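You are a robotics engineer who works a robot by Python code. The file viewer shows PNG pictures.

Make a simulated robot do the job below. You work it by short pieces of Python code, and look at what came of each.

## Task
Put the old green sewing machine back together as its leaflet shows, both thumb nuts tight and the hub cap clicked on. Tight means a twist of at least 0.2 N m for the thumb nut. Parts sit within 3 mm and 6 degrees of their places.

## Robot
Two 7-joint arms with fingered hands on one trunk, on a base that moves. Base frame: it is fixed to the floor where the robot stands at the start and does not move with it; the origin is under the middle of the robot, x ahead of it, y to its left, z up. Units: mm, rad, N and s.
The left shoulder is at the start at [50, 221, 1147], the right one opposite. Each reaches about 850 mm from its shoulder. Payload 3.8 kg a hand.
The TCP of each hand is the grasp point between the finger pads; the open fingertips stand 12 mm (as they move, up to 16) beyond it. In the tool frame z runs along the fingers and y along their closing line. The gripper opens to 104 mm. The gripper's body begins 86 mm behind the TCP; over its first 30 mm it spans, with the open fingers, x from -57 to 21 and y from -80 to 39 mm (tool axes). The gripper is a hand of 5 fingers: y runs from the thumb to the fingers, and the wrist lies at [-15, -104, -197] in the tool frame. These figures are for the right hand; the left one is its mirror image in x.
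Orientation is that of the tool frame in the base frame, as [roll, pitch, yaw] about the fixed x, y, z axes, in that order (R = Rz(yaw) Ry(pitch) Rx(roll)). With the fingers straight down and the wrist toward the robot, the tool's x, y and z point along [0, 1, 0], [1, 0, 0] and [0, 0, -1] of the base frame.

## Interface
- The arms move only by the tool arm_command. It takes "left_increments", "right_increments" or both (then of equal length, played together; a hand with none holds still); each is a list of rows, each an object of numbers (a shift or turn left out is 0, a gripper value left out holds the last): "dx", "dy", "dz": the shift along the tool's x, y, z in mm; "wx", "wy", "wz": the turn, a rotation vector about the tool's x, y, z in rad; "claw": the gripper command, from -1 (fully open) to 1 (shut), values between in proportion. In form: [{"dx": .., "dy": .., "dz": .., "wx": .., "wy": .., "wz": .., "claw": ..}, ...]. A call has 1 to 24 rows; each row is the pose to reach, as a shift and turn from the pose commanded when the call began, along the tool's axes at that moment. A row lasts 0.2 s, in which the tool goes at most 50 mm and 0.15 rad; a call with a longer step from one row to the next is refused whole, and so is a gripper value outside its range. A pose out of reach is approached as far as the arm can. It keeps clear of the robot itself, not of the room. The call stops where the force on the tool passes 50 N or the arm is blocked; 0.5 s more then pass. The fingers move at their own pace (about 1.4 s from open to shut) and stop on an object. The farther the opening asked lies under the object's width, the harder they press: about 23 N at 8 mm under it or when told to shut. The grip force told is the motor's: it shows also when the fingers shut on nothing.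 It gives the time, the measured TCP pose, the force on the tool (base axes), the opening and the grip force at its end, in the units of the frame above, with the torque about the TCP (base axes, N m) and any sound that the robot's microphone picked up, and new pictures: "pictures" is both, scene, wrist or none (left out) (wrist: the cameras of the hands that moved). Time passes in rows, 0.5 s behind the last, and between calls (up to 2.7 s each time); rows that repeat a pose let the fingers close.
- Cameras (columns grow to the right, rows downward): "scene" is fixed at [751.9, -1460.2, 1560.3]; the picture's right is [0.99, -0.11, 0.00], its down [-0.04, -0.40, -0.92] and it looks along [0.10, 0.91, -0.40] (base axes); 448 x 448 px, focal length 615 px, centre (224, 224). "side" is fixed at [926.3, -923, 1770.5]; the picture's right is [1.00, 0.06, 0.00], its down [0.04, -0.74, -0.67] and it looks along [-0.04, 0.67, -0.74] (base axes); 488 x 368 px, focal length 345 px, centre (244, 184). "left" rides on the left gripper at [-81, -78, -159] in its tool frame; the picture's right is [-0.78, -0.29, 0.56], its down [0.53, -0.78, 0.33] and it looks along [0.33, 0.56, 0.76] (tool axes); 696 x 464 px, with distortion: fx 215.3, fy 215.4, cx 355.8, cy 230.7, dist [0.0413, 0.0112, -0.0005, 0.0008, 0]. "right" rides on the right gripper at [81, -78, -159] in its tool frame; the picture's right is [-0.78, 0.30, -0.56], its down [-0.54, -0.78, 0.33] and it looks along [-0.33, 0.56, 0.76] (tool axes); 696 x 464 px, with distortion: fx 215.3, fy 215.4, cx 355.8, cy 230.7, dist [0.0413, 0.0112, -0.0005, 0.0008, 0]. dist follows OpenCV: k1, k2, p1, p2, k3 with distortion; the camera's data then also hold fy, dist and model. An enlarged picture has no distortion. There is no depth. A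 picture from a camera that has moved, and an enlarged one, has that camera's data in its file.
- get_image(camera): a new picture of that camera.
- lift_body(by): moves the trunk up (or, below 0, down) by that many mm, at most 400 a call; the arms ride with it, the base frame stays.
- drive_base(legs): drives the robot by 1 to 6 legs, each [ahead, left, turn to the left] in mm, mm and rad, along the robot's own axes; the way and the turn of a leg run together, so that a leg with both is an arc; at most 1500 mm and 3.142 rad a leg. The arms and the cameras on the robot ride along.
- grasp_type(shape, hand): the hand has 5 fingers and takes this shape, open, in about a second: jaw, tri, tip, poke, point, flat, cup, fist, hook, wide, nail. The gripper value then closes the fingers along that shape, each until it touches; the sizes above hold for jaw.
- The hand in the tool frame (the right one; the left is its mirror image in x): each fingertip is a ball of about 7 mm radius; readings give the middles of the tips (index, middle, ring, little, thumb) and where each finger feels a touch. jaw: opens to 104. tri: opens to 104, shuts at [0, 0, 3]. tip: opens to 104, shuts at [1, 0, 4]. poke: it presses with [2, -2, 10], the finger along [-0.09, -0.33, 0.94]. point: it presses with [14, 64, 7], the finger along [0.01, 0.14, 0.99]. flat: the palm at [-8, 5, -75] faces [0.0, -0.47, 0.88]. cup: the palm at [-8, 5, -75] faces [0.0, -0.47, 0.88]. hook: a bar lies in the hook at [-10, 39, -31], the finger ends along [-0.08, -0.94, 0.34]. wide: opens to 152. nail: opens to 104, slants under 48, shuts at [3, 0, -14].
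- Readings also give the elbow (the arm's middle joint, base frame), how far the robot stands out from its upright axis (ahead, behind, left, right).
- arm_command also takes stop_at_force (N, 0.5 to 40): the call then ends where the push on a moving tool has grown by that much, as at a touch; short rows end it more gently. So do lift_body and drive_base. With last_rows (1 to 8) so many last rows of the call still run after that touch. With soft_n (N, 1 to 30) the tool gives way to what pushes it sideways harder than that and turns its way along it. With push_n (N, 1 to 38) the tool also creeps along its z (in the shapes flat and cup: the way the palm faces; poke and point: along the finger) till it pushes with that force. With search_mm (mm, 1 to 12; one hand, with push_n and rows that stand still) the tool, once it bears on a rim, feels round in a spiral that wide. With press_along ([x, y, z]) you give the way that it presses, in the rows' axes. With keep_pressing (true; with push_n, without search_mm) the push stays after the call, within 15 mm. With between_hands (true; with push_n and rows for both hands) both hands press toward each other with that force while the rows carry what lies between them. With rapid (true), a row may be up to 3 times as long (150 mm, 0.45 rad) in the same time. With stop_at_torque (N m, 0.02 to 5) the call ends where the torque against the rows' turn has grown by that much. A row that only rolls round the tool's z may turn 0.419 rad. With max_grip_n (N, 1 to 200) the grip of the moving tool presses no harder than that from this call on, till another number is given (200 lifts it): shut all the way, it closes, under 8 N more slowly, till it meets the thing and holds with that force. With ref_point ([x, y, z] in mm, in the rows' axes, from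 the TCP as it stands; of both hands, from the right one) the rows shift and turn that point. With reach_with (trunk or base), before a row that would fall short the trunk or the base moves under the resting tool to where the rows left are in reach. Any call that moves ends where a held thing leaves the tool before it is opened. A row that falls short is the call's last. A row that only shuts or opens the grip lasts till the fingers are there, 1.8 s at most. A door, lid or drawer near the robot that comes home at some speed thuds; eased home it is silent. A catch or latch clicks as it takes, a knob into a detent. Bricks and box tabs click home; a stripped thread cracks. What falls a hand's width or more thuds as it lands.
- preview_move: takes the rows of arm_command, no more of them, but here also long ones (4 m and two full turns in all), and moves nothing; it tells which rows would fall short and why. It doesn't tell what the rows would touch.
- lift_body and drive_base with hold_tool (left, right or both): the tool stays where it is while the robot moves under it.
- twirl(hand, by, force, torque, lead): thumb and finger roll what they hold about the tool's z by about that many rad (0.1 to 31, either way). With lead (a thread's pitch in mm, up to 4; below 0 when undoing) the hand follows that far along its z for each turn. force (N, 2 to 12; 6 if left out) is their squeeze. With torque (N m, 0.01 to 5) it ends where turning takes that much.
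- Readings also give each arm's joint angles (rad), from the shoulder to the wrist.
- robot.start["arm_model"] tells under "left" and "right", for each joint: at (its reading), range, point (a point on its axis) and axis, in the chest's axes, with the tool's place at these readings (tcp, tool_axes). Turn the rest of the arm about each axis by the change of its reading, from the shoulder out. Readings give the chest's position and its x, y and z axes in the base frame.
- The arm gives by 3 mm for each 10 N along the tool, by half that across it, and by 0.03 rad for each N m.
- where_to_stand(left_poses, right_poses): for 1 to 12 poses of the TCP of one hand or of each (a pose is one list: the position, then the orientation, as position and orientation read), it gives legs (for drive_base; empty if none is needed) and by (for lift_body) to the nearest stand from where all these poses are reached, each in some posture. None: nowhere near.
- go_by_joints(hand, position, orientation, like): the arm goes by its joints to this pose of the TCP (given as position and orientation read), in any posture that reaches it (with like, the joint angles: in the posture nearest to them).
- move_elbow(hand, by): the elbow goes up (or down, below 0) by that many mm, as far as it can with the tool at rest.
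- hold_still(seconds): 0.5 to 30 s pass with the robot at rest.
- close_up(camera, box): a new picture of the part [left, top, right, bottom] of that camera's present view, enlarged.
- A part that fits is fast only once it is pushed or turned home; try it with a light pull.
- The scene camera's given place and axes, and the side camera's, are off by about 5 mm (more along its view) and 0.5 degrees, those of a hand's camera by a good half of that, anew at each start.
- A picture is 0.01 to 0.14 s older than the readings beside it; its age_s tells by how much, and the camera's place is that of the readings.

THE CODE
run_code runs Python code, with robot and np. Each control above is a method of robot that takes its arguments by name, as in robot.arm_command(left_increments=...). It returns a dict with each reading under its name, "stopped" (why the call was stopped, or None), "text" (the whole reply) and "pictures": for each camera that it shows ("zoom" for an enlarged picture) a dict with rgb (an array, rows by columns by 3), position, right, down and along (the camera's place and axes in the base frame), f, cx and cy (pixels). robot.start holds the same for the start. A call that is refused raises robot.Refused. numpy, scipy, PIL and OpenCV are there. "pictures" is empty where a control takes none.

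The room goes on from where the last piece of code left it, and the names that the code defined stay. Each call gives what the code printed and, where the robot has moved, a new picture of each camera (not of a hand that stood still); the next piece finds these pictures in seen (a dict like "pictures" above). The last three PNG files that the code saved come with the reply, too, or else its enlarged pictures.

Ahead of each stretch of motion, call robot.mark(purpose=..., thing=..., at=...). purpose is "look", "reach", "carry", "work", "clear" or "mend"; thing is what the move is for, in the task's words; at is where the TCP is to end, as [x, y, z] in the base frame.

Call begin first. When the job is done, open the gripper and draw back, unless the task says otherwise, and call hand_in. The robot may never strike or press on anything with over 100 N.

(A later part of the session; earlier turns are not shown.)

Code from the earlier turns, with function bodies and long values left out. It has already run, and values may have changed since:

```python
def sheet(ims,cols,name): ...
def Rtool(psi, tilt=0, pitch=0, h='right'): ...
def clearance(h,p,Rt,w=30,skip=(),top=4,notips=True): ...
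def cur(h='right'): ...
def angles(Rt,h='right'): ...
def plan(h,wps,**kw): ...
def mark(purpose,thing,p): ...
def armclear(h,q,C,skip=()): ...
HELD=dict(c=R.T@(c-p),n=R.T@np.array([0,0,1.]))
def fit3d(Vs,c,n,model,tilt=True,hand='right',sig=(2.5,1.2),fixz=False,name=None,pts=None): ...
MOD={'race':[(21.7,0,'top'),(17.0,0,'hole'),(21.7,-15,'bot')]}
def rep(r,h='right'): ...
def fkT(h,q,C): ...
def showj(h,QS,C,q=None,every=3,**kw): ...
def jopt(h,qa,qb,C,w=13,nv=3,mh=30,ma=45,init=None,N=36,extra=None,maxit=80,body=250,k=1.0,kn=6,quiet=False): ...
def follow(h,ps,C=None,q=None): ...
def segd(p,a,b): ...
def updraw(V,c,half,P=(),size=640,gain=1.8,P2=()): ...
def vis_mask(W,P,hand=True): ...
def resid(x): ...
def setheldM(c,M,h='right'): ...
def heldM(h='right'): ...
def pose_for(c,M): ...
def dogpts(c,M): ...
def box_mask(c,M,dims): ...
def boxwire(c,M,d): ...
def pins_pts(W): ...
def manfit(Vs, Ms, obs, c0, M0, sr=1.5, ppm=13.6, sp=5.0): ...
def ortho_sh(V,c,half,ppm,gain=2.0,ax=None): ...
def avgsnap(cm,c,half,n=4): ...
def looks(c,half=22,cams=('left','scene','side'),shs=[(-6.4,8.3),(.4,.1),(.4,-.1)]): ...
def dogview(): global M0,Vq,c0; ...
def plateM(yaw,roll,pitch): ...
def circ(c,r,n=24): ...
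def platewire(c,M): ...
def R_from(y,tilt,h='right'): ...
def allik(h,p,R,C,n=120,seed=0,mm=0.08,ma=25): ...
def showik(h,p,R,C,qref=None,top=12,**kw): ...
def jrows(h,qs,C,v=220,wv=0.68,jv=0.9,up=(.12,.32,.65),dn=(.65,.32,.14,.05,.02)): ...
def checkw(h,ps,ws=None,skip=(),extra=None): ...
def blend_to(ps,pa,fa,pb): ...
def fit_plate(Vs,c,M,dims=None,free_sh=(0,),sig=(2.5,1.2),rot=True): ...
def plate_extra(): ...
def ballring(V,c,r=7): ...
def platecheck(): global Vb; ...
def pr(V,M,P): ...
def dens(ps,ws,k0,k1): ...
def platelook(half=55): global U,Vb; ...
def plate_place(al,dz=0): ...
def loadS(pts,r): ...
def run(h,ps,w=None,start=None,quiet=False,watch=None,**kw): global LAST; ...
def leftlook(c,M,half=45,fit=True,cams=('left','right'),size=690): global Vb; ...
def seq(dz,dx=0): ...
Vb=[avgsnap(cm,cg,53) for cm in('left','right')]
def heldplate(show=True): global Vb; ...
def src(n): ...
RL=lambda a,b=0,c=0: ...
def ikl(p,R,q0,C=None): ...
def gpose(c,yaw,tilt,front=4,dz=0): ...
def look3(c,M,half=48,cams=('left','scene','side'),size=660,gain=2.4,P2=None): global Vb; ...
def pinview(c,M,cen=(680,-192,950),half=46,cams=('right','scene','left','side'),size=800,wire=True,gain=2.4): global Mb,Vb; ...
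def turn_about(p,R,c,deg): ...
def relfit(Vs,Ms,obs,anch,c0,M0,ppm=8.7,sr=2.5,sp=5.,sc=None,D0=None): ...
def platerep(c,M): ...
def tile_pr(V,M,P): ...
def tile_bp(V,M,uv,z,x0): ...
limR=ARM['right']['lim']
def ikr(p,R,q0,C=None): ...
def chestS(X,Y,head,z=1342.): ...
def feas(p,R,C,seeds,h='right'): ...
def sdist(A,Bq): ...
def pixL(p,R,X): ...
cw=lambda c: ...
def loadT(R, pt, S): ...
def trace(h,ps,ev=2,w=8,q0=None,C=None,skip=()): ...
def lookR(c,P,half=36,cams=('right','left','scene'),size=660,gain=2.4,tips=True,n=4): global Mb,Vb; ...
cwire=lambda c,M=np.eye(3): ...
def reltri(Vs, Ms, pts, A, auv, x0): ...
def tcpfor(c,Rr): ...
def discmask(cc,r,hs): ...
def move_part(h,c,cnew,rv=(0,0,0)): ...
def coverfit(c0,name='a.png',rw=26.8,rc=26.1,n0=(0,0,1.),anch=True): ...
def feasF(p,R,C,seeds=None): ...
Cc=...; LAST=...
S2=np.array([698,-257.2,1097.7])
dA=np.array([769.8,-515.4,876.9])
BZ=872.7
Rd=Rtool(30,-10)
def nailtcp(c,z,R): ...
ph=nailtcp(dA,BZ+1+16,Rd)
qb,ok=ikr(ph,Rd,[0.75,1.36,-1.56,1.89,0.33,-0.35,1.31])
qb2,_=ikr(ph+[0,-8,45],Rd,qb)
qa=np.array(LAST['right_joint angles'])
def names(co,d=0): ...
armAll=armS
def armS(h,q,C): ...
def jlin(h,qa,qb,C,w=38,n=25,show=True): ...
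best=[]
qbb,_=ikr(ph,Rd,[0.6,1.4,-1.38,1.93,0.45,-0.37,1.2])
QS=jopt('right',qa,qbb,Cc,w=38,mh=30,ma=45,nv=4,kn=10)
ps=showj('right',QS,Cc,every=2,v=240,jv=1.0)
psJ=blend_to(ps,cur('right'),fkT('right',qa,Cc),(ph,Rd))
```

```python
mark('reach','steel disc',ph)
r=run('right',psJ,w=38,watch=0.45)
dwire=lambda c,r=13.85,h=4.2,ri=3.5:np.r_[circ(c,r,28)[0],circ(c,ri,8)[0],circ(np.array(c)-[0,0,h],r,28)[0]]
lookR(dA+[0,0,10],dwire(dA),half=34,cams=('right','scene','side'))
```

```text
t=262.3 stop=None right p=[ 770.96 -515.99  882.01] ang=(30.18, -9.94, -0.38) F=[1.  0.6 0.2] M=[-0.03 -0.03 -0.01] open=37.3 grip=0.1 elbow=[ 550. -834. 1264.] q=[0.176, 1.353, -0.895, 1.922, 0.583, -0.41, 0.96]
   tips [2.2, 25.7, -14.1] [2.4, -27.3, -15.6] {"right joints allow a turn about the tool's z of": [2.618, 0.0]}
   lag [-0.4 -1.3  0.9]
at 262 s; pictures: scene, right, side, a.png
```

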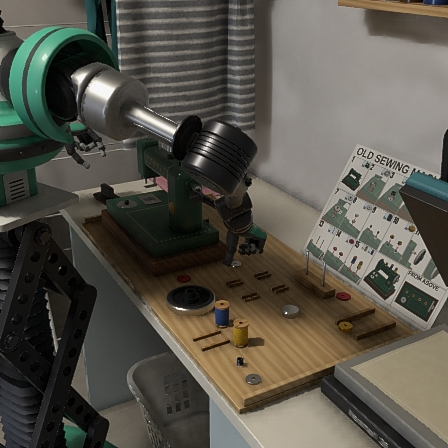

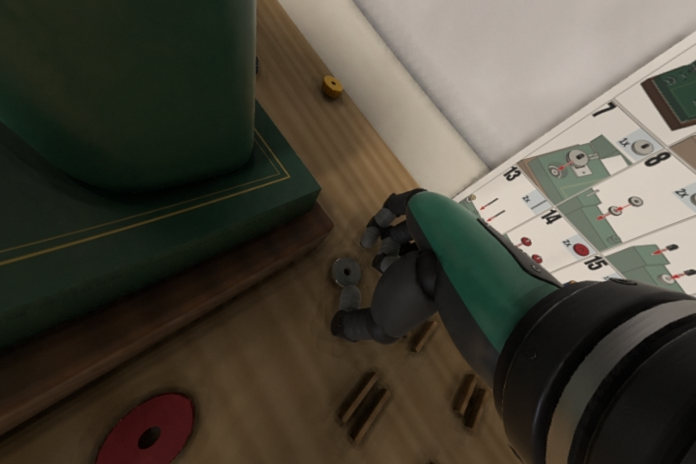

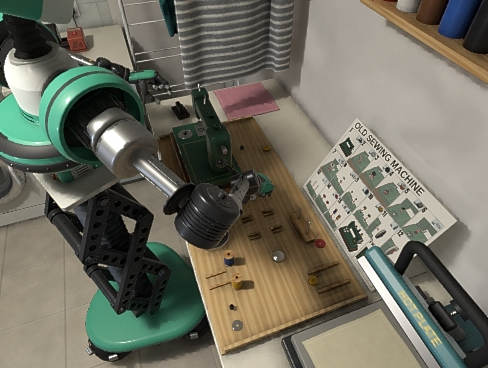

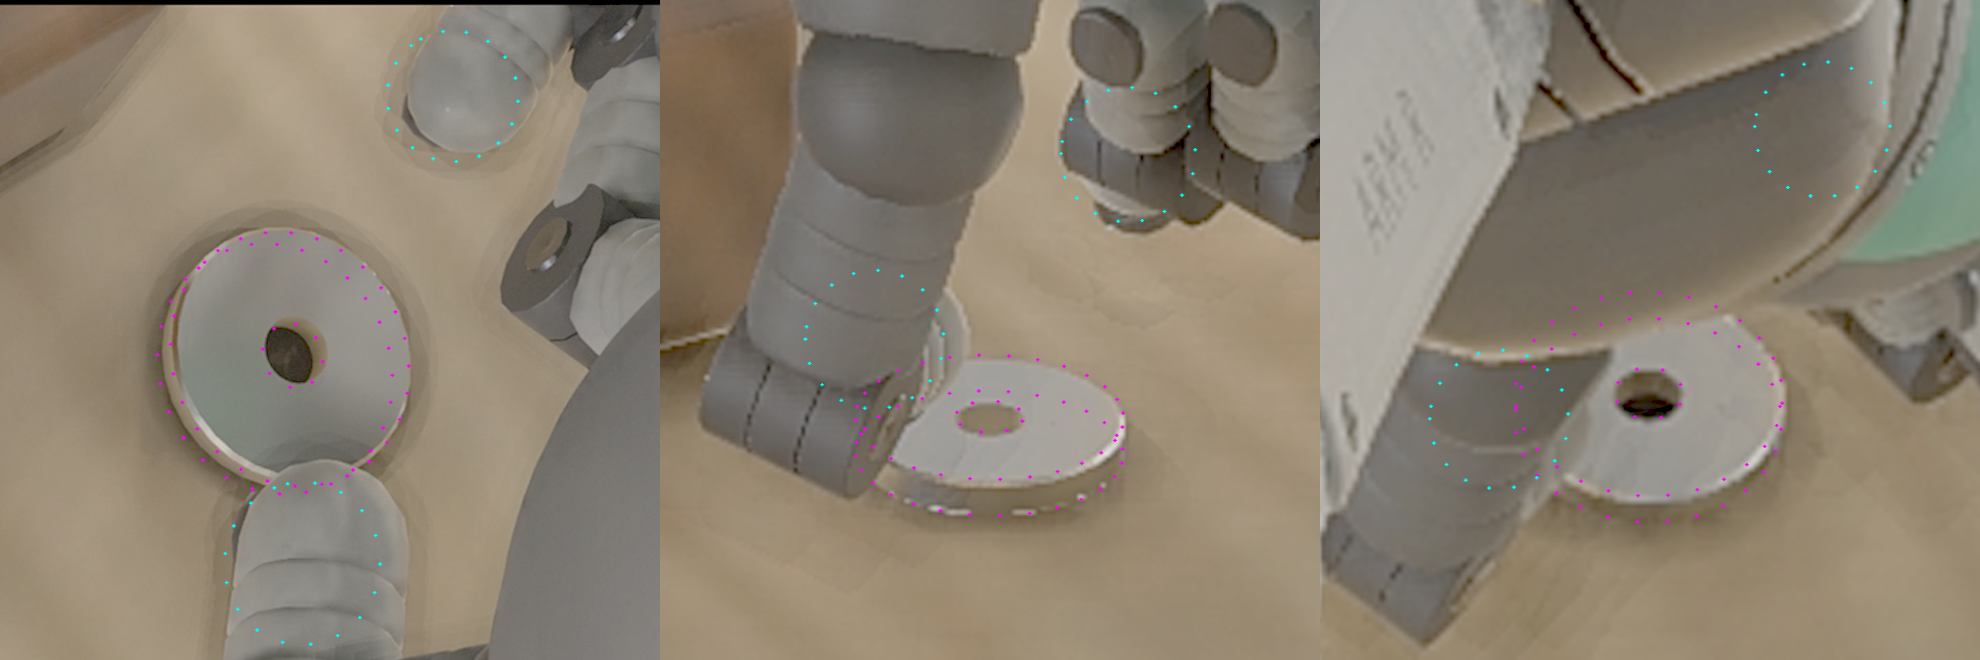

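```python
UP=np.array([0,0,1.])
MOD['disc']=[(13.6,0,'top'),(3.55,0,'hole'),(13.85,-4.0,'bot')]
cd_,_,_=fit3d(Vb[:1],dA,UP,MOD['disc'],tilt=False,fixz=True,sig=(4,2.5,1.2));print(cd_)
def nailpick(c,surf,n=6,pt=(1.5,0,-7.0),thing='',over=1.2):
    p,R=cur('right');t=np.array([c[0],c[1],surf+1.2])-R@np.array(pt);d=t-p
    ps=[(p+d*np.array([min(1,f*2.2),min(1,f*2.2),f]),R) for f in(0.22,0.5,0.76,0.92)]
    mark('reach',thing,t)
    r=run('right',ps,stop_at_force=2.5)
    global LAST
    p,R=cur('right');dn=(R.T@[0,0,-1.]).tolist()
    LAST=robot.arm_command(right_increments=[{}]*3+[{'claw':1}],push_n=3,press_along=dn,max_grip_n=n);rep(LAST,'right');return LAST
r=nailpick(cd_,BZ,6,thing='steel disc')
lookR(dA+[0,0,3],dwire(dA),half=30,cams=('right','scene','side'))
```

```text
[ 770.56599191 -515.09505498  876.9       ]
t=263.6 stop=None right p=[ 771.21 -515.59  867.33] ang=(30.26, -9.94, -0.36) F=[ 0.1 -0.2  0.6] M=[-0.01 -0.01 -0.03] open=37.3 grip=0.1 elbow=[ 552. -830. 1251.] q=[0.169, 1.312, -0.902, 1.88, 0.562, -0.398, 0.951]
   tips [2.2, 25.7, -14.1] [2.4, -27.3, -15.6] {"right joints allow a turn about the tool's z of": [2.618, -0.175]}
   lag [-0.9 -1.4  1.6]
t=265.7 stop=None right p=[ 770.16 -514.38  864.83] ang=(30.25, -10.01, -0.24) F=[-1.1 -1.4  3.9] M=[ 0.01 -0.01  0.01] open=21.3 grip=5.9 elbow=[ 552. -831. 1248.] q=[0.168, 1.304, -0.901, 1.871, 0.553, -0.396, 0.953]
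   tips [2.8, 17.3, -14.1] [2.3, -19.3, -15.5] {'right_mean force': [-0.1, -0.43, 1.73], 'right_touch': [[1.8, 11.9, -8.8], None, None, None, [-0.1, -14.3, -7.6]], "right joints allow a turn about the tool's z of": [2.793, -0.175]}
   lag [ 0.  -2.  -0.7]
at 266 s; pictures: scene, right, side, a.png
```

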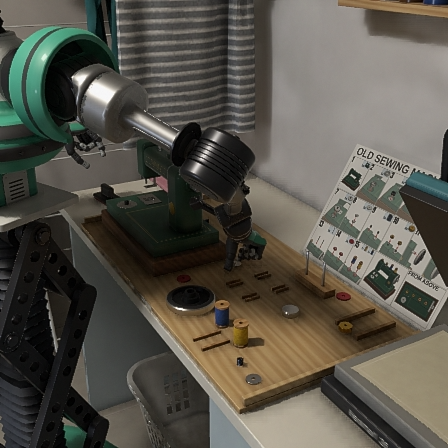

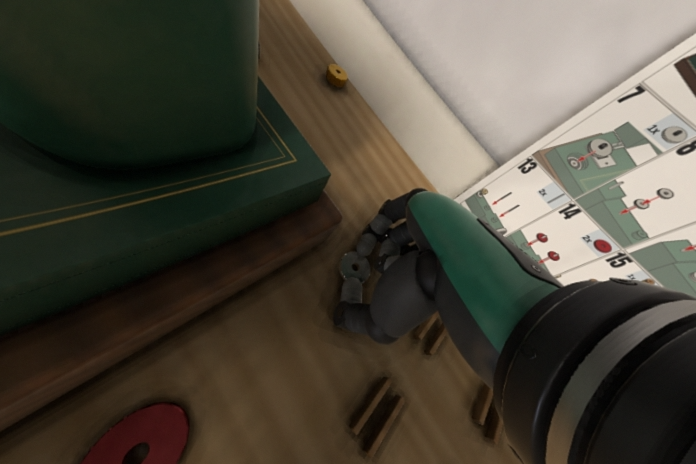

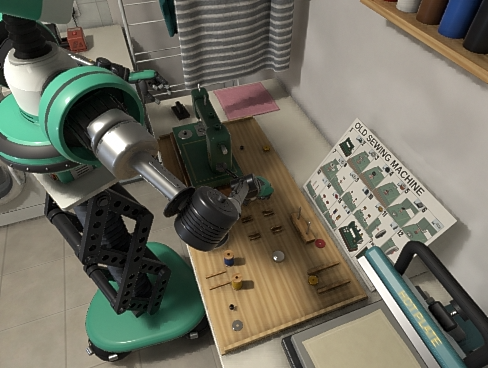

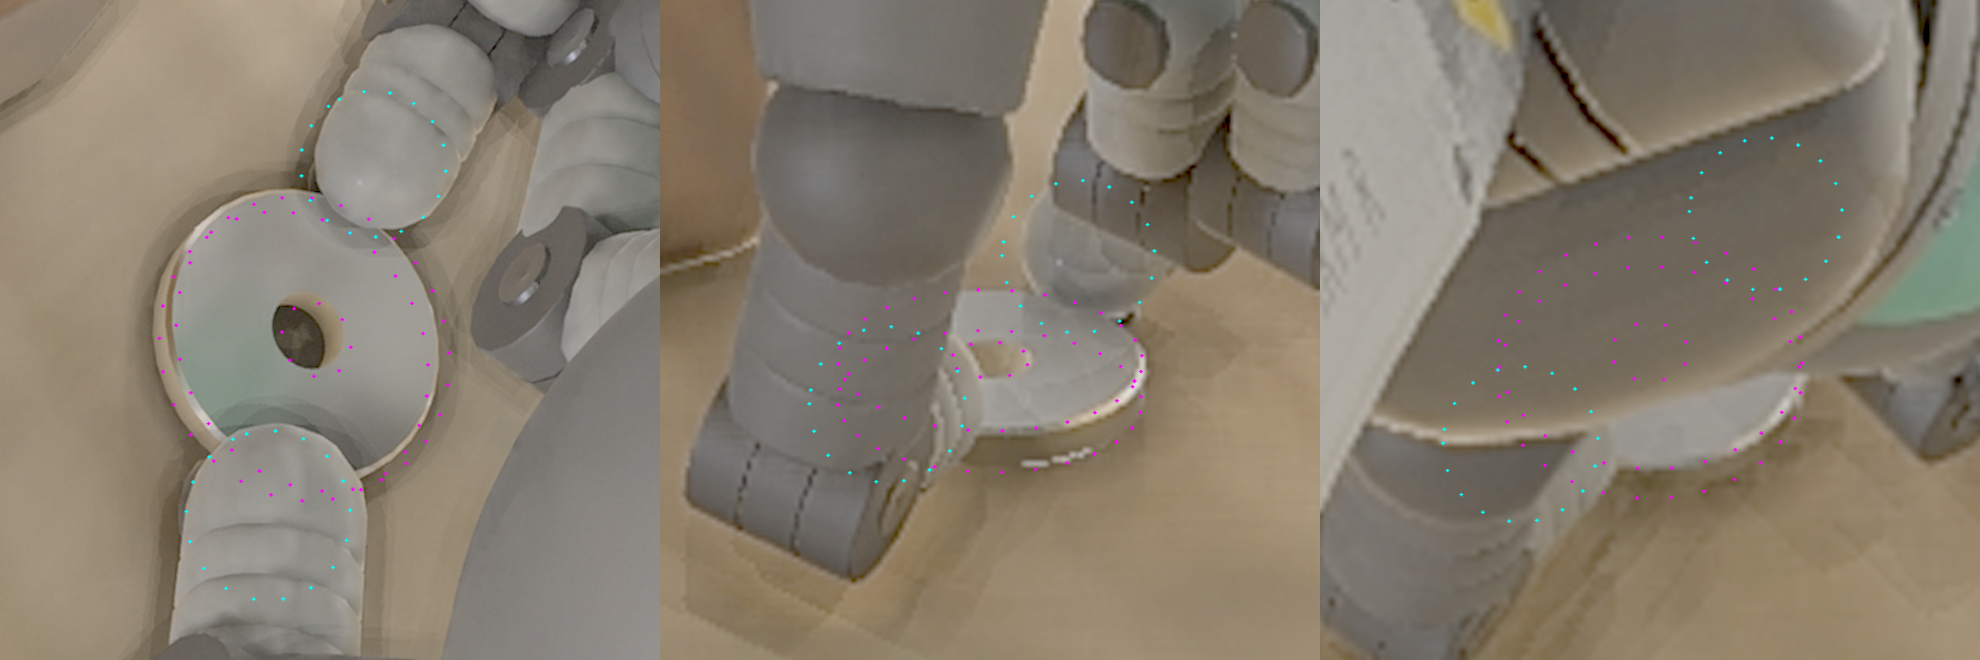

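```python
cd1,_,_=fit3d(Vb[:1],dA+[0.5,0.5,0],UP,MOD['disc'],tilt=False,fixz=True,sig=(4,2.5,1.2))
p,R=cur('right');HELD['c']=R.T@(cd1-p);HELD['M']=R.copy();print(HELD['c'])
def ringS(r,z,rad,n=12): return np.array([[r*np.cos(t),r*np.sin(t),z,rad] for t in np.linspace(0,2*np.pi,n,endpoint=False)])
def loadH(S): return np.c_[HELD['c']+S[:,:3]@HELD['M'],S[:,3]]
exD=loadH(ringS(12,-2,2))
ST2=np.array([698,-257.2,1134.8]);ST1=np.array([697.5,-187.3,1137.])
pe=tcpfor(ST2+[0,0,4.2+8],R)
wps=[(p+[0,0,22],R),(p+[14,-5,130],R),([760,-470,1150],R),([710,-300,1168],R),(pe+[0,0,12],R),(pe,R)]
psK=plan('right',wps,v=220,blend=60)
hc=checkw('right',psK,None,extra=exD);print(hc)
Q=trace('right',psK,3)
qL=np.array(LAST['left_joint angles']);print(min(sdist(armAll('right',q,Cc,21),armAll('left',qL,Cc,39)) for q in Q[::2]))
```

```text
[  2.3634246   -0.42704964 -11.8405922 ]
18 rows; hand [5, 15, 18, 50, 74, 66, 55, 49, 56, 61, 59, 63, 40, 24, 18, 13, 11, 10] ('load/board', 5.2) arm (110, 'shaft') ikerr 0.1 margin 0.14 end [ 0.85  0.64 -0.89  2.2   0.66 -1.6   1.1 ]
  steps 44 0.0 every row is in reach
[('load/board', 5.2), ('load/wood', 15.8), ('load/wood', 18.3), ('load/wood', 50.5), ('thumb/shaft', 74.8), ('thumb/shaft', 66.5), ('load/pillar', 55.0), ('load/pillar', 49.3), ('load/pillar', 56.8), ('load/boss2', 61.6), ('tips/boss2', 59.8), ('tips/boss1', 63.4), ('load/stud2', 40.6), ('load/stud2', 24.7), ('load/stud2', 18.2), ('load/stud2', 13.2), ('load/stud2', 11.3), ('load/stud2', 10.8)]
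[ 770. -514.  870.] 30.0 [ 0.17  1.31 -0.9   1.89  0.56 -0.41  0.95] m 0.63 [('thumb/board', 10.6)] (110, 'shaft') [ 550. -831. 1249.] 
[ 779. -517.  955.] 30.0 [ 0.26  1.52 -0.86  2.07  0.8  -0.48  0.89] m 0.44 [('tips/wood', 56.7)] (134, 'shaft') [ 550. -846. 1311.] 
[ 771. -492. 1080.] 30.0 [ 0.41  1.7  -0.69  2.29  1.14 -0.68  0.83] m 0.22 [('thumb/shaft', 63.0)] (168, 'presslid') [ 538. -853. 1367.] 
[ 744. -415. 1156.] 30.0 [ 0.57  1.31 -0.49  2.37  1.1  -1.24  0.91] m 0.14 [('tips/boss2', 64.8)] (155, 'presslid') [ 583. -817. 1280.] 
[ 708. -291. 1163.] 30.0 [ 0.85  0.73 -0.79  2.26  0.78 -1.63  1.07] m 0.25 [('tips/stud2', 46.3)] (169, 'pillar') [ 648. -679. 1205.] 
[ 698. -257. 1138.] 30.0 [ 0.86  0.63 -0.89  2.2   0.67 -1.61  1.1 ] m 0.31 [('tips/stud2', 11.7)] (137, 'pillar') [ 648. -651. 1192.] 
[ 698. -257. 1135.] 30.0 [ 0.85  0.64 -0.89  2.2   0.66 -1.6   1.1 ] m 0.31 [('tips/stud2', 9.0)] (135, 'pillar') [ 647. -651. 1191.] 
208.74284927959695
at 266 s; pictures: scene, side
```

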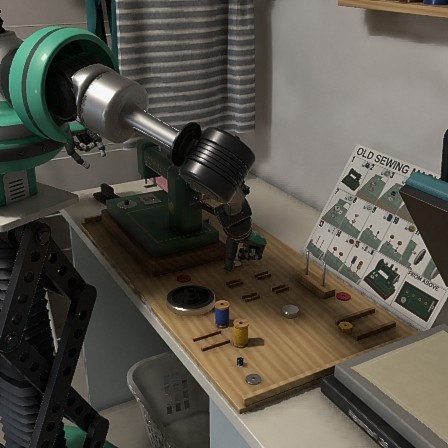

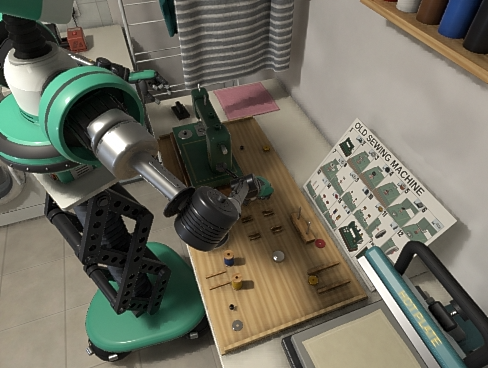

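```python
def holding(r,w0,tol=3.0): return 'right_touch' in r and r['right_touch'][0] is not None and r['right_touch'][4] is not None and abs(r['right_opening']-w0)<tol
w0=LAST['right_opening'];mark('carry','steel disc',pe)
r=run('right',[(p+[0,0,z],R) for z in(4,11,19)])
if holding(r,w0):
    psK=plan('right',[(p+[14,-2,130],R),([772,-455,1150],R),([712,-300,1166],R),(pe+[0,0,12],R),(pe,R)],v=220,blend=60)
    r=run('right',psK)
    cg,Mg=heldM('right')
    swire=lambda t,L_=30:np.concatenate([circ(np.array(t)-[0,0,z],2.9,8)[0] for z in(0,L_/2,L_)])
    lookR(ST2+[0,0,6],np.r_[dwire(cg),swire(ST2)],half=30,cams=('right','left','scene','side'),size=750,tips=False)
```

```text
t=266.7 stop=None right p=[ 770.54 -516.06  881.79] ang=(30.16, -9.89, -0.42) F=[-0.   0.4  1.8] M=[ 0.03 -0.   -0.02] open=20.3 grip=2.9 elbow=[ 550. -833. 1264.] q=[0.173, 1.351, -0.89, 1.922, 0.581, -0.414, 0.96]
   tips [2.2, 16.7, -13.7] [1.1, -20.8, -14.5] {'right_touch': [[0.0, 11.0, -6.7], None, None, None, [-0.3, -14.7, -8.0]], "right joints allow a turn about the tool's z of": [2.618, 0.0]}
   lag [ 0.1 -0.3  0.9]
t=270.6 stop=None right p=[ 698.9  -256.84 1137.32] ang=(30.32, -10.24, 0.05) F=[-0.3  0.  -0.7] M=[0.01 0.02 0.02] open=20.9 grip=3.7 elbow=[ 652. -656. 1198.] q=[0.88, 0.661, -0.913, 2.215, 0.686, -1.588, 1.129]
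   tips [3.0, 16.9, -13.3] [1.1, -20.8, -14.5] {'right_touch': [[-0.7, 11.8, -8.3], None, None, None, [-0.4, -14.6, -8.3]], "right joints allow a turn about the tool's z of": [1.745, -4.014]}
   lag [-0.6 -1.4 -0. ]
at 271 s; pictures: scene, right, side, a.png
```

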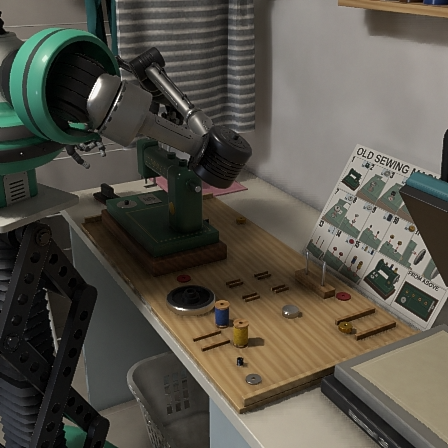

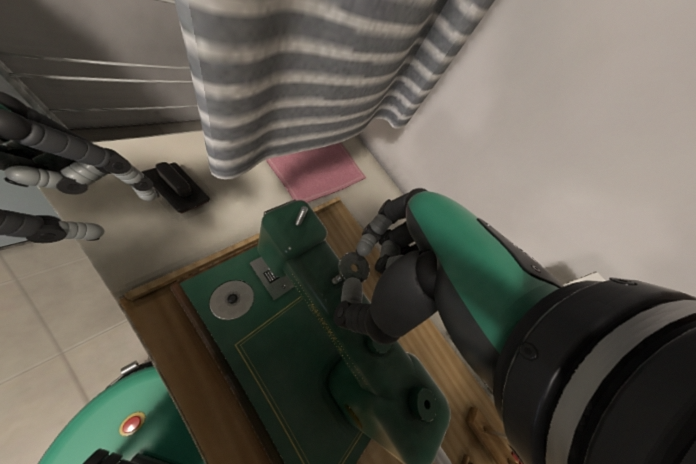

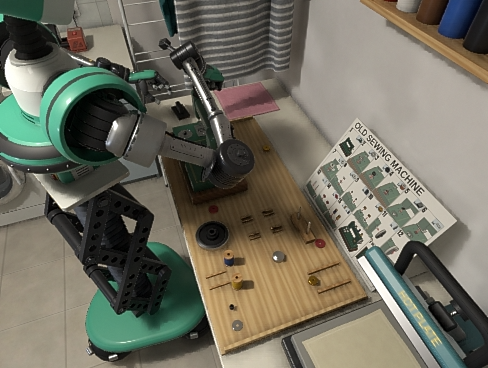

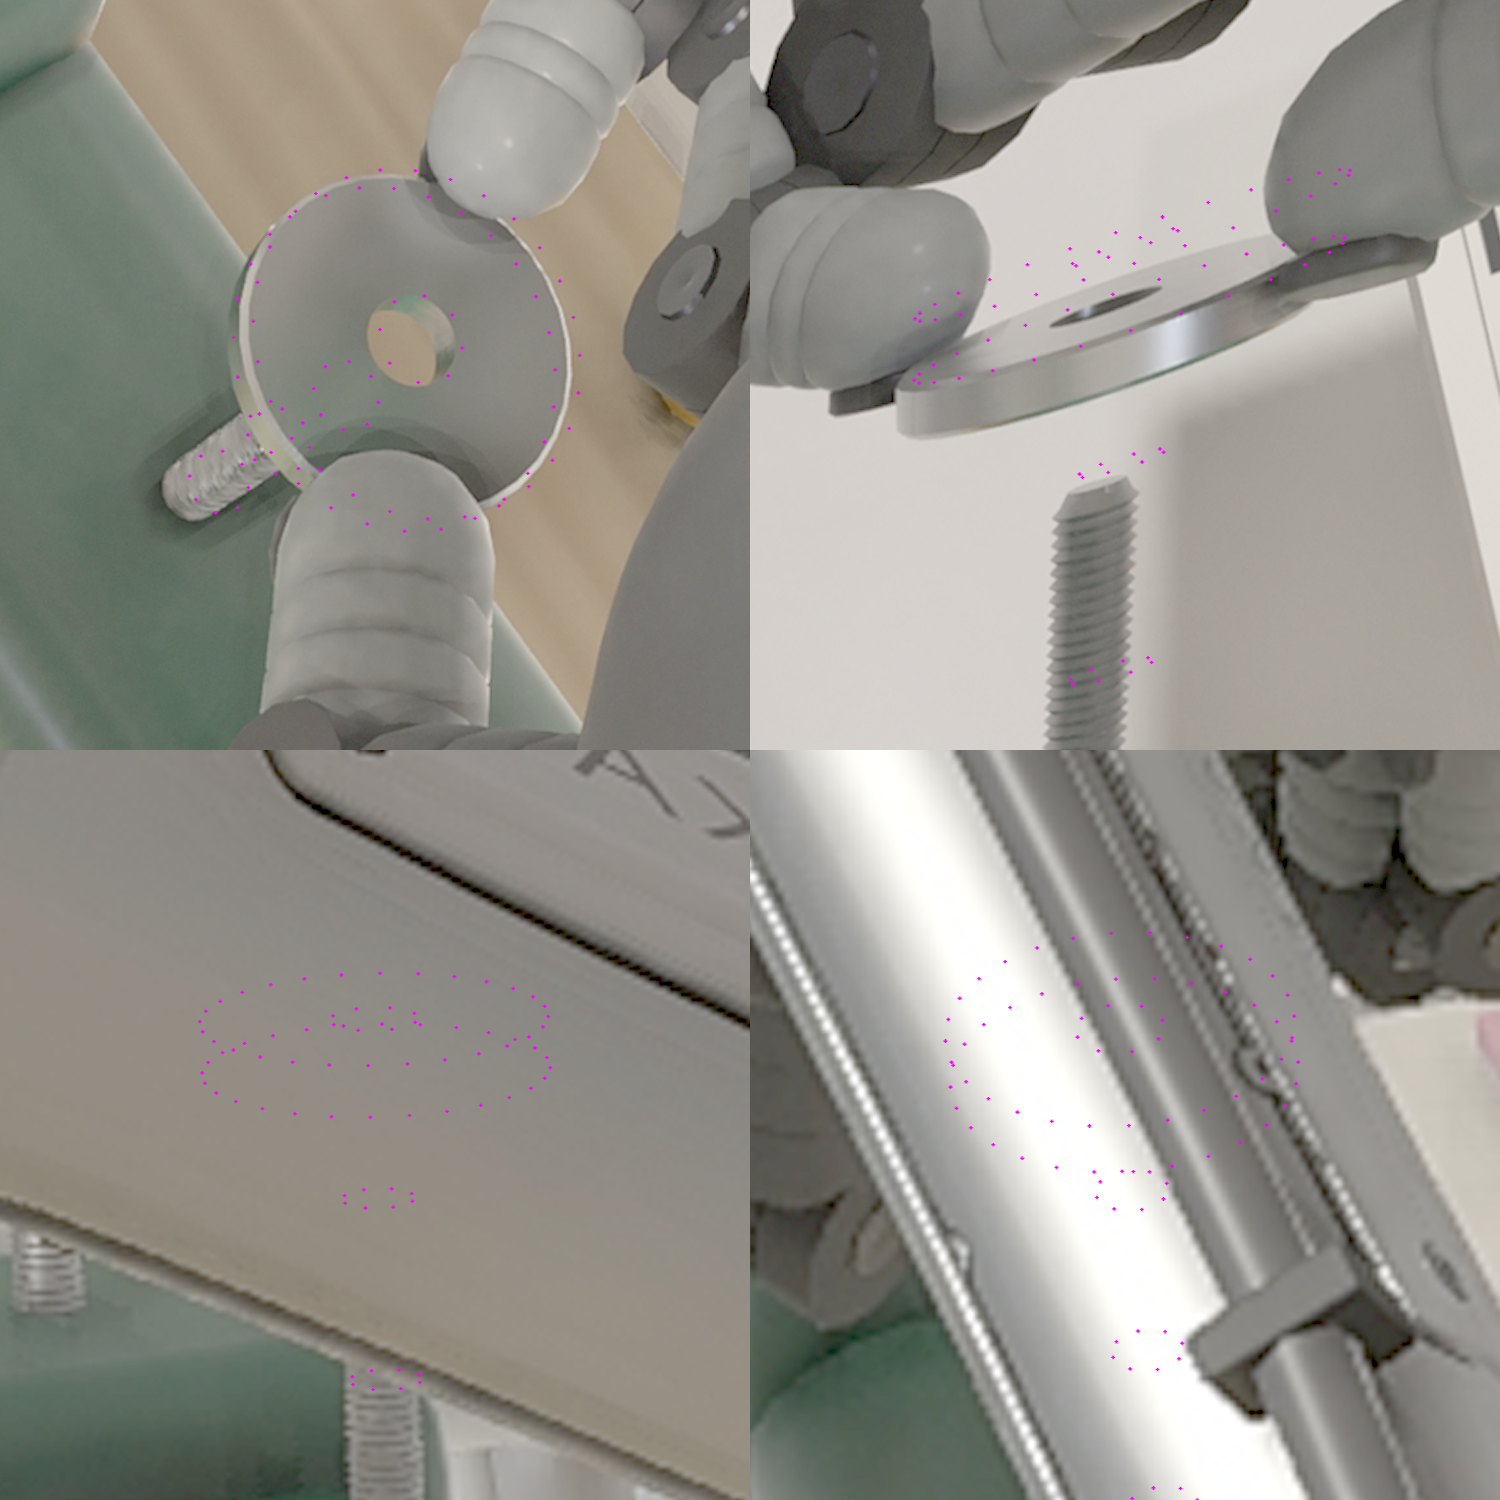

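```python
def setsh(V,M,P,uv):
    d=np.mean([np.array(u,float)-tile_pr(V,M,np.array(p_,float)) for p_,u in zip(P,uv)],0);V['sh']=np.linalg.solve(M[:,:2],d);V['anch']=np.array(P,float);return V['sh']
Vr=avgsnap('right',[698,-230,1120],55);Vl=Vb[1]
o1=updraw(Vr,[698,-228,1118],48,P=np.r_[swire(ST2,37.1),swire(ST1,29.3)],size=1000,gain=2.4)
o2=updraw(Vl,ST2+[0,0,6],20,P=np.r_[swire(ST2)],size=1000,gain=2.0)
sheet([o1[0],o2[0]],2,'a.png')
```

```text
at 271 s; pictures: a.png
```

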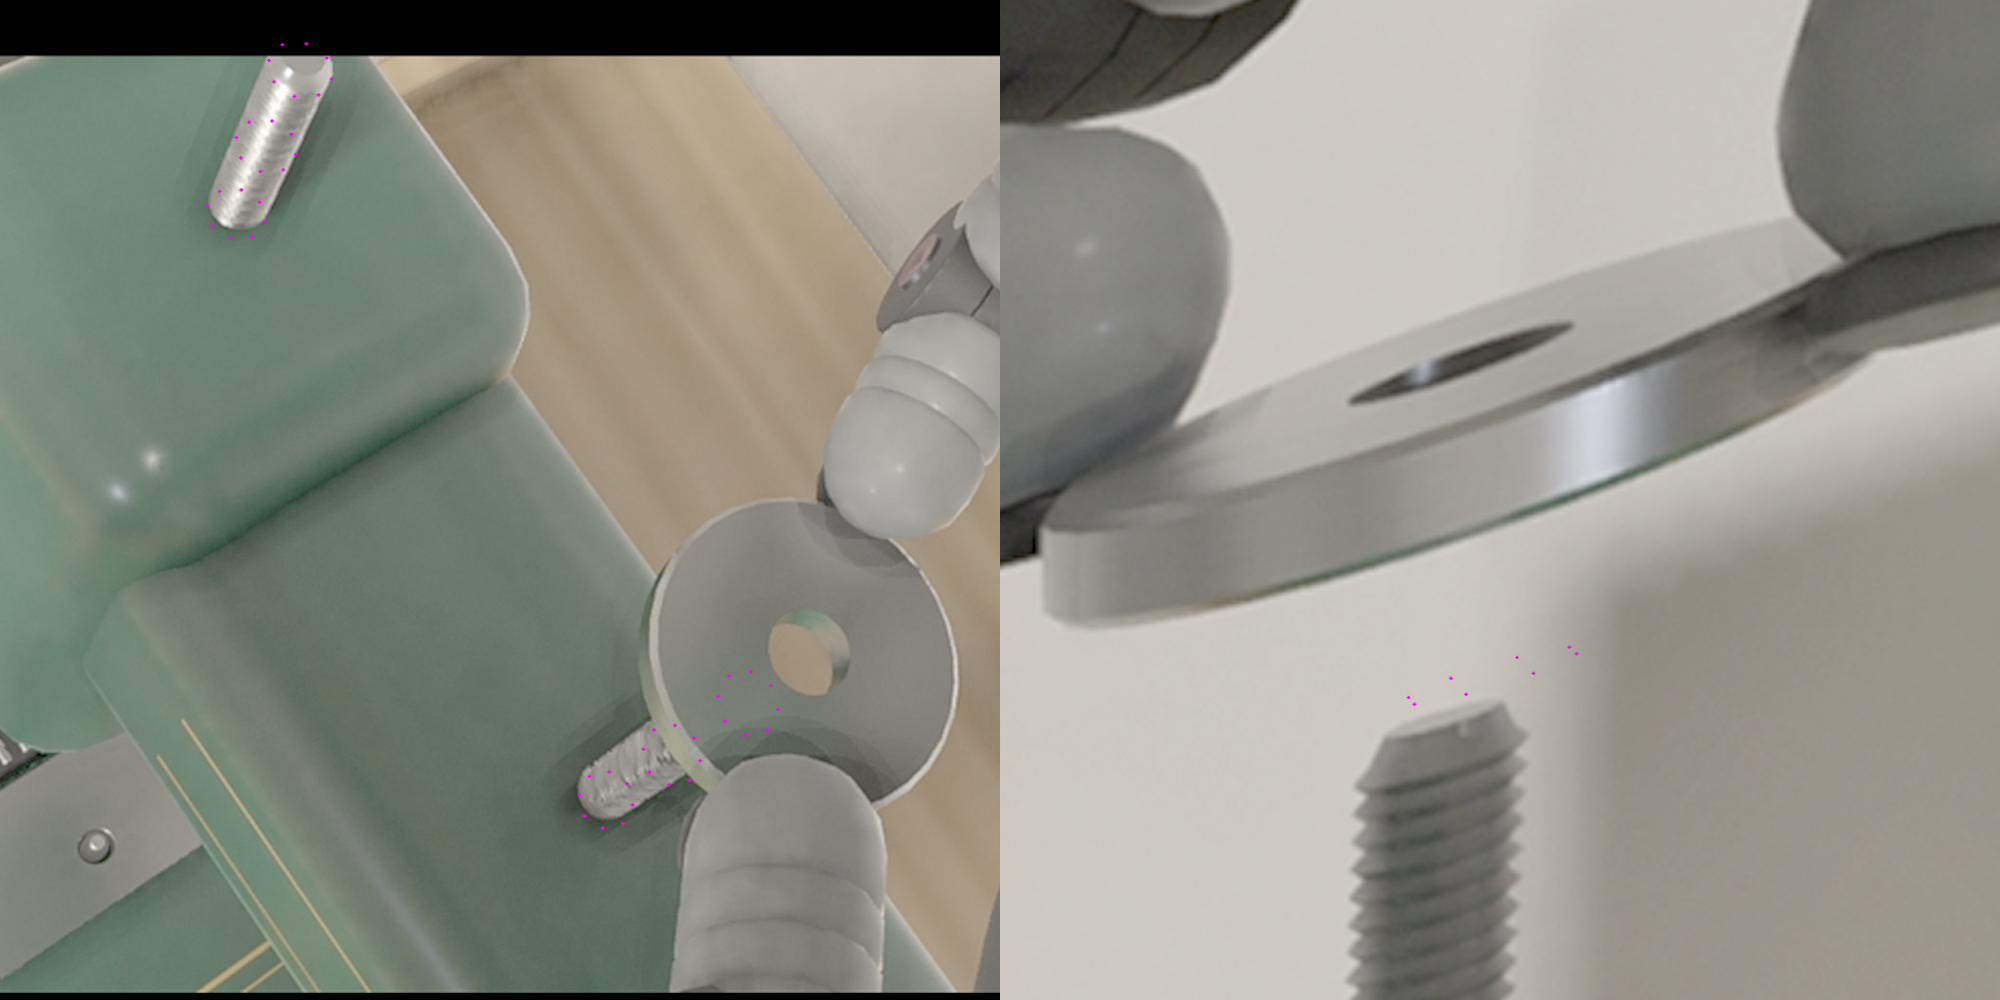

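```python
setsh(Vr,o1[1],[S2],[(607,792)]);setsh(Vl,o2[1],[ST2],[(446,720)]);print(Vr['sh'],Vl['sh'])
MOD['disc']=[(13.55,0,'top'),(3.55,0,'hole'),(13.85,-3.9,'bot')]
c_,n_,_=fit3d([Vr,Vl],cg+[0,0,-1.5],np.array([-0.05,0.07,1.])/1.0037,MOD['disc'],sig=(5,3,2,1.2),name='b.png')
print(c_,n_,np.degrees(np.arccos(n_[2])),'bottom hole - stud top',c_-4.2*n_-ST2)
```

```text
[ 0.71630107 -3.57915108] [-11.75373084  11.60723174]
[ 698.67913813 -257.34404927 1146.81220078] [-0.02574034  0.03058394  0.99920071] 2.29096762728256 bottom hole - stud top [ 0.78724754 -0.27250184  7.8155578 ]
at 271 s; pictures: b.png
```

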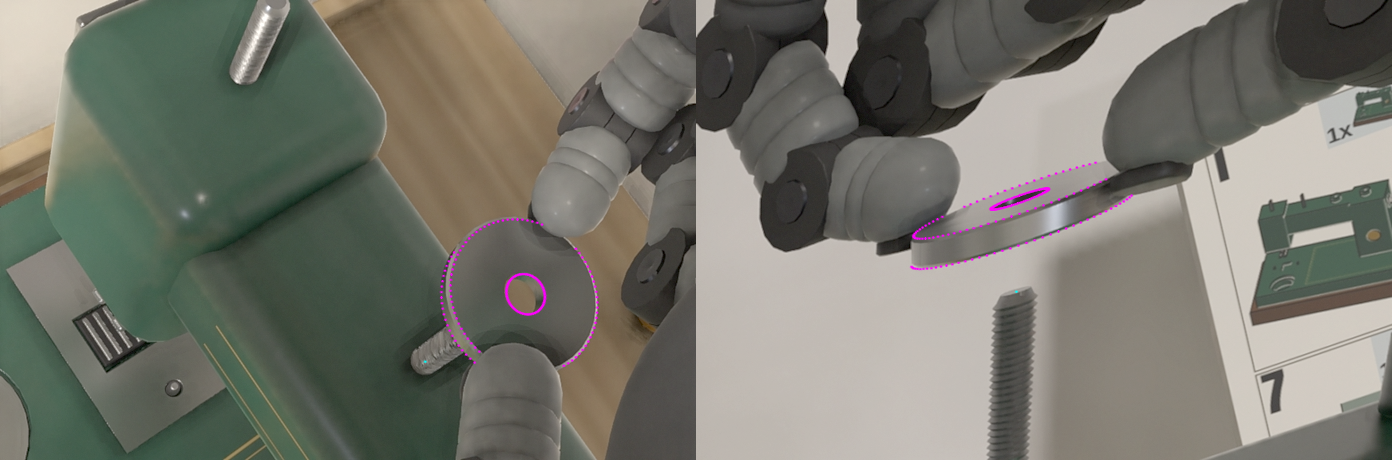

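```python
cb=c_-4.2*n_
p1,R1=move_part('right',cb,ST2+[0,0,1.6],(1.0,0.8,0))
p,R=cur('right');ps=plan('right',[(p1,R1)],v=40)
mark('carry','steel disc',p1)
r=run('right',ps)
def studlook(top,base,half=22,P=(),size=900,cams=('right','left')):
    global Vb,Mb
    cen=[np.array(top)+[0,0,-8],np.array(top)+[0,0,2]]
    Vb=[avgsnap(cm,cen[min(i,1)],half+12) for i,cm in enumerate(cams)]
    out=[updraw(V,cen[min(i,1)],half+(4 if i==0 else 0),P=np.r_[circ(base,2.95,10)[0],circ(top,2.0,8)[0]],P2=P,size=size,gain=2.2) for i,V in enumerate(Vb)]
    Mb=[o[1] for o in out];sheet([o[0] for o in out],2,'a.png')
studlook(ST2,S2)
```

```text
t=271.4 stop=None right p=[ 695.77 -256.09 1130.68] ang=(30.18, -11.22, -0.11) F=[-1.  -0.5 -0.5] M=[-0.01  0.01  0.  ] open=20.9 grip=3.2 elbow=[ 650. -659. 1196.] q=[0.857, 0.668, -0.915, 2.217, 0.675, -1.56, 1.134]
   tips [3.0, 16.9, -13.3] [1.1, -20.8, -14.5] {'right_touch': [[-1.4, 11.2, -8.0], None, None, None, [-0.1, -14.5, -7.8]], "right joints allow a turn about the tool's z of": [1.745, -4.014]}
   lag [ 2.1 -2.1  0.4]
at 271 s; pictures: scene, right, side, a.png
```

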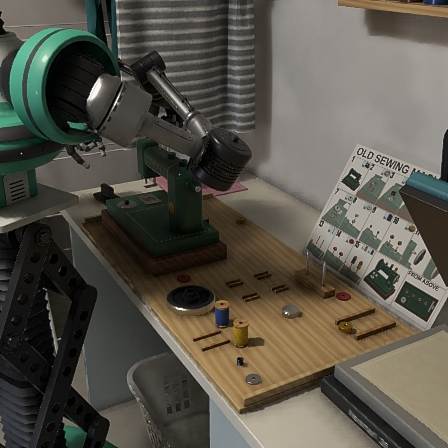

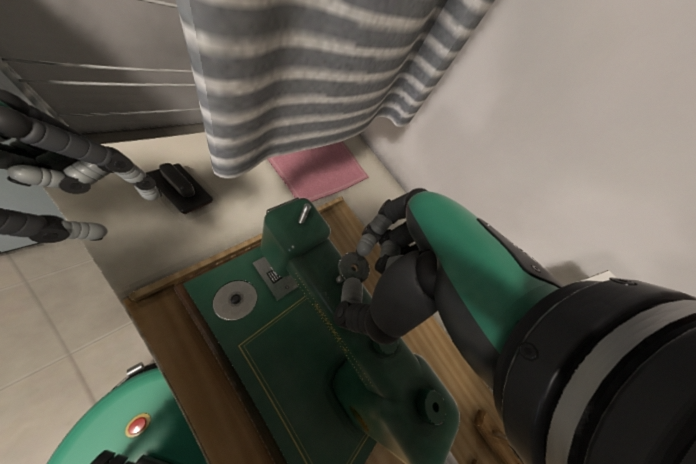

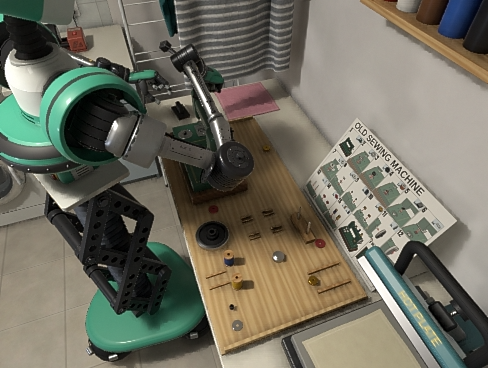

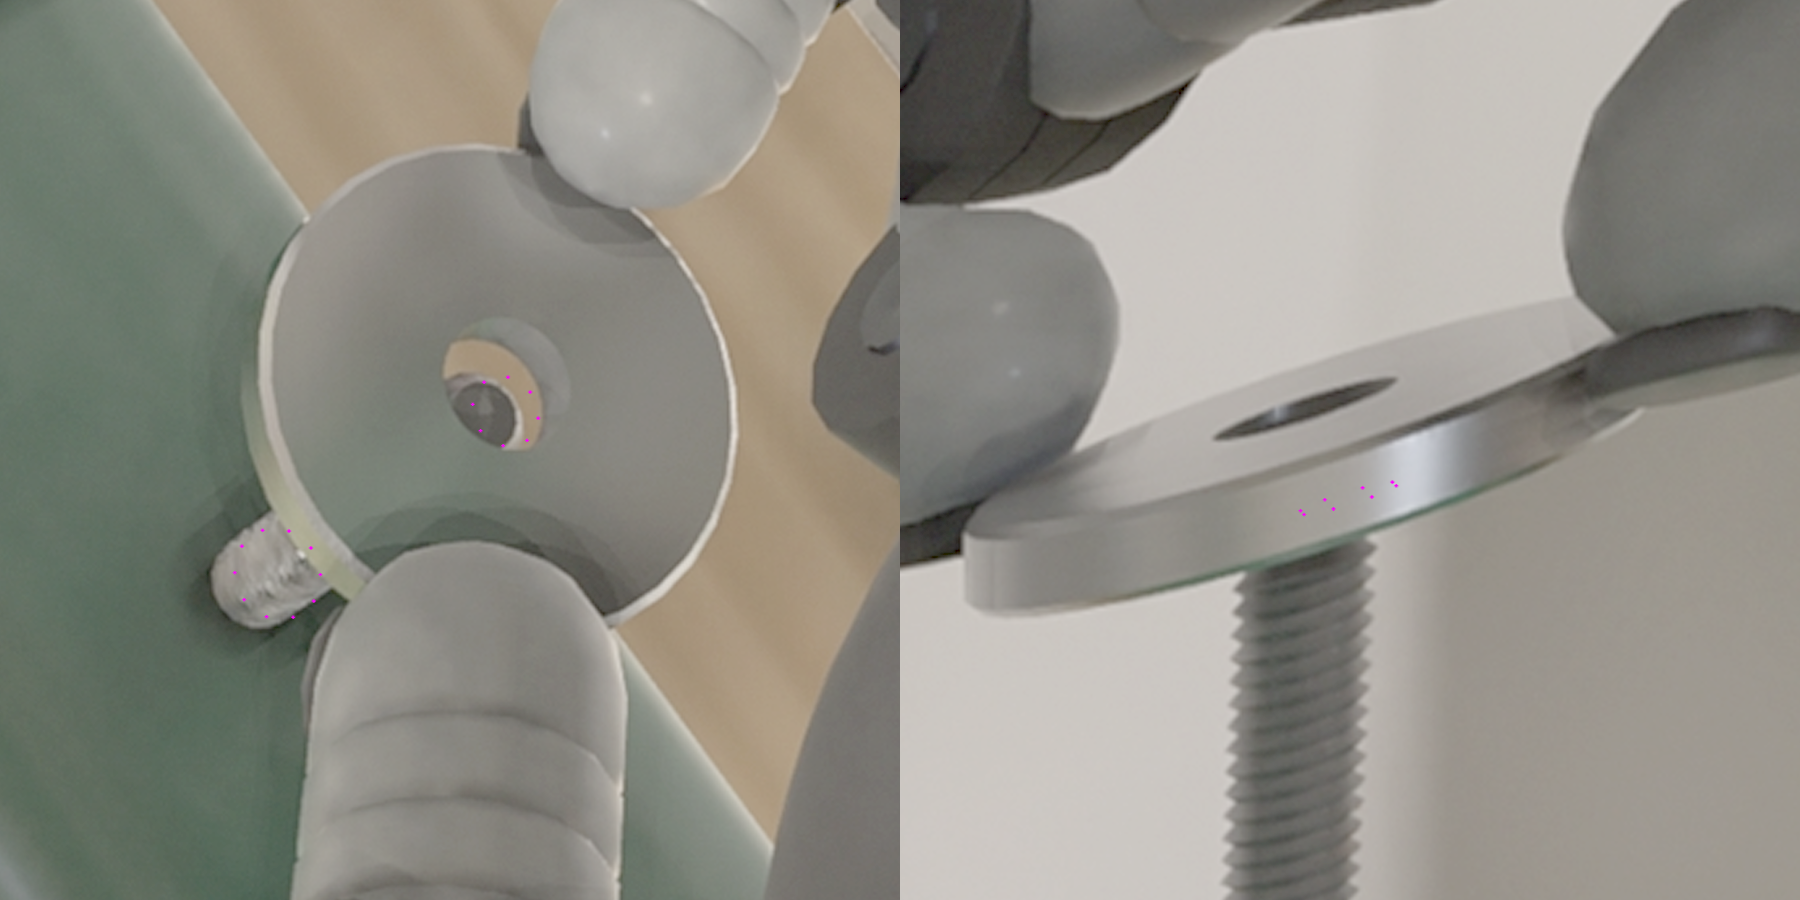

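```python
setsh(Vb[0],Mb[0],[ST2],[(484,413)])
Vb[1]['sh']=Vl['sh']*Vb[1]['f']/Vl['f'];print(Vb[0]['sh'],Vb[1]['sh'])
c_,n_,_=fit3d(Vb,ST2+[-0.5,0,5.8],UP,MOD['disc'],sig=(3,2,1.2),hand=None,name='b.png')
cb=c_-4.2*n_;print(c_,n_,'bottom hole - stud top',cb-ST2)
e=(ST2-cb)*[1,1,0]
if np.linalg.norm(e)<1.6:
    p,R=cur('right');dz=cb[2]-S2[2]
    ps=[(p+e+[0,0,-z],R) for z in(0.3,2.0,5,9.5,14.5,19.5,24.5,29.5,33.5,36,dz-0.8)]
    mark('carry','steel disc',ps[-1][0])
    r=run('right',ps,stop_at_force=3)
    lookR(S2+[0,0,16],dwire(S2+[0,0,4.2]),half=32,cams=('right','left'),size=800,tips=False)
```

```text
[-8.06021066  0.85910109] [-11.7006626   11.55482494]
[ 697.16600945 -256.49246001 1140.30011107] [-0.01590464  0.01196523  0.99980192] bottom hole - stud top [-0.76719107  0.65728601  1.30094302]
t=274.0 stop=None right p=[ 698.85 -256.76 1092.4 ] ang=(30.18, -11.07, -0.03) F=[ 0.3  0.7 -0.2] M=[ 0.02  0.02 -0.02] open=21.6 grip=2.8 elbow=[ 637. -670. 1183.] q=[0.784, 0.691, -0.955, 2.199, 0.597, -1.475, 1.133]
   tips [1.8, 17.2, -13.3] [2.2, -19.9, -14.9] {'right_touch': [[-0.1, 12.5, -8.1], None, None, None, [-0.5, -13.6, -7.8]], "right joints allow a turn about the tool's z of": [1.745, -4.014]}
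   lag [-0.3 -2.5  1.3]
at 274 s; pictures: scene, right, side, b.png, a.png
```

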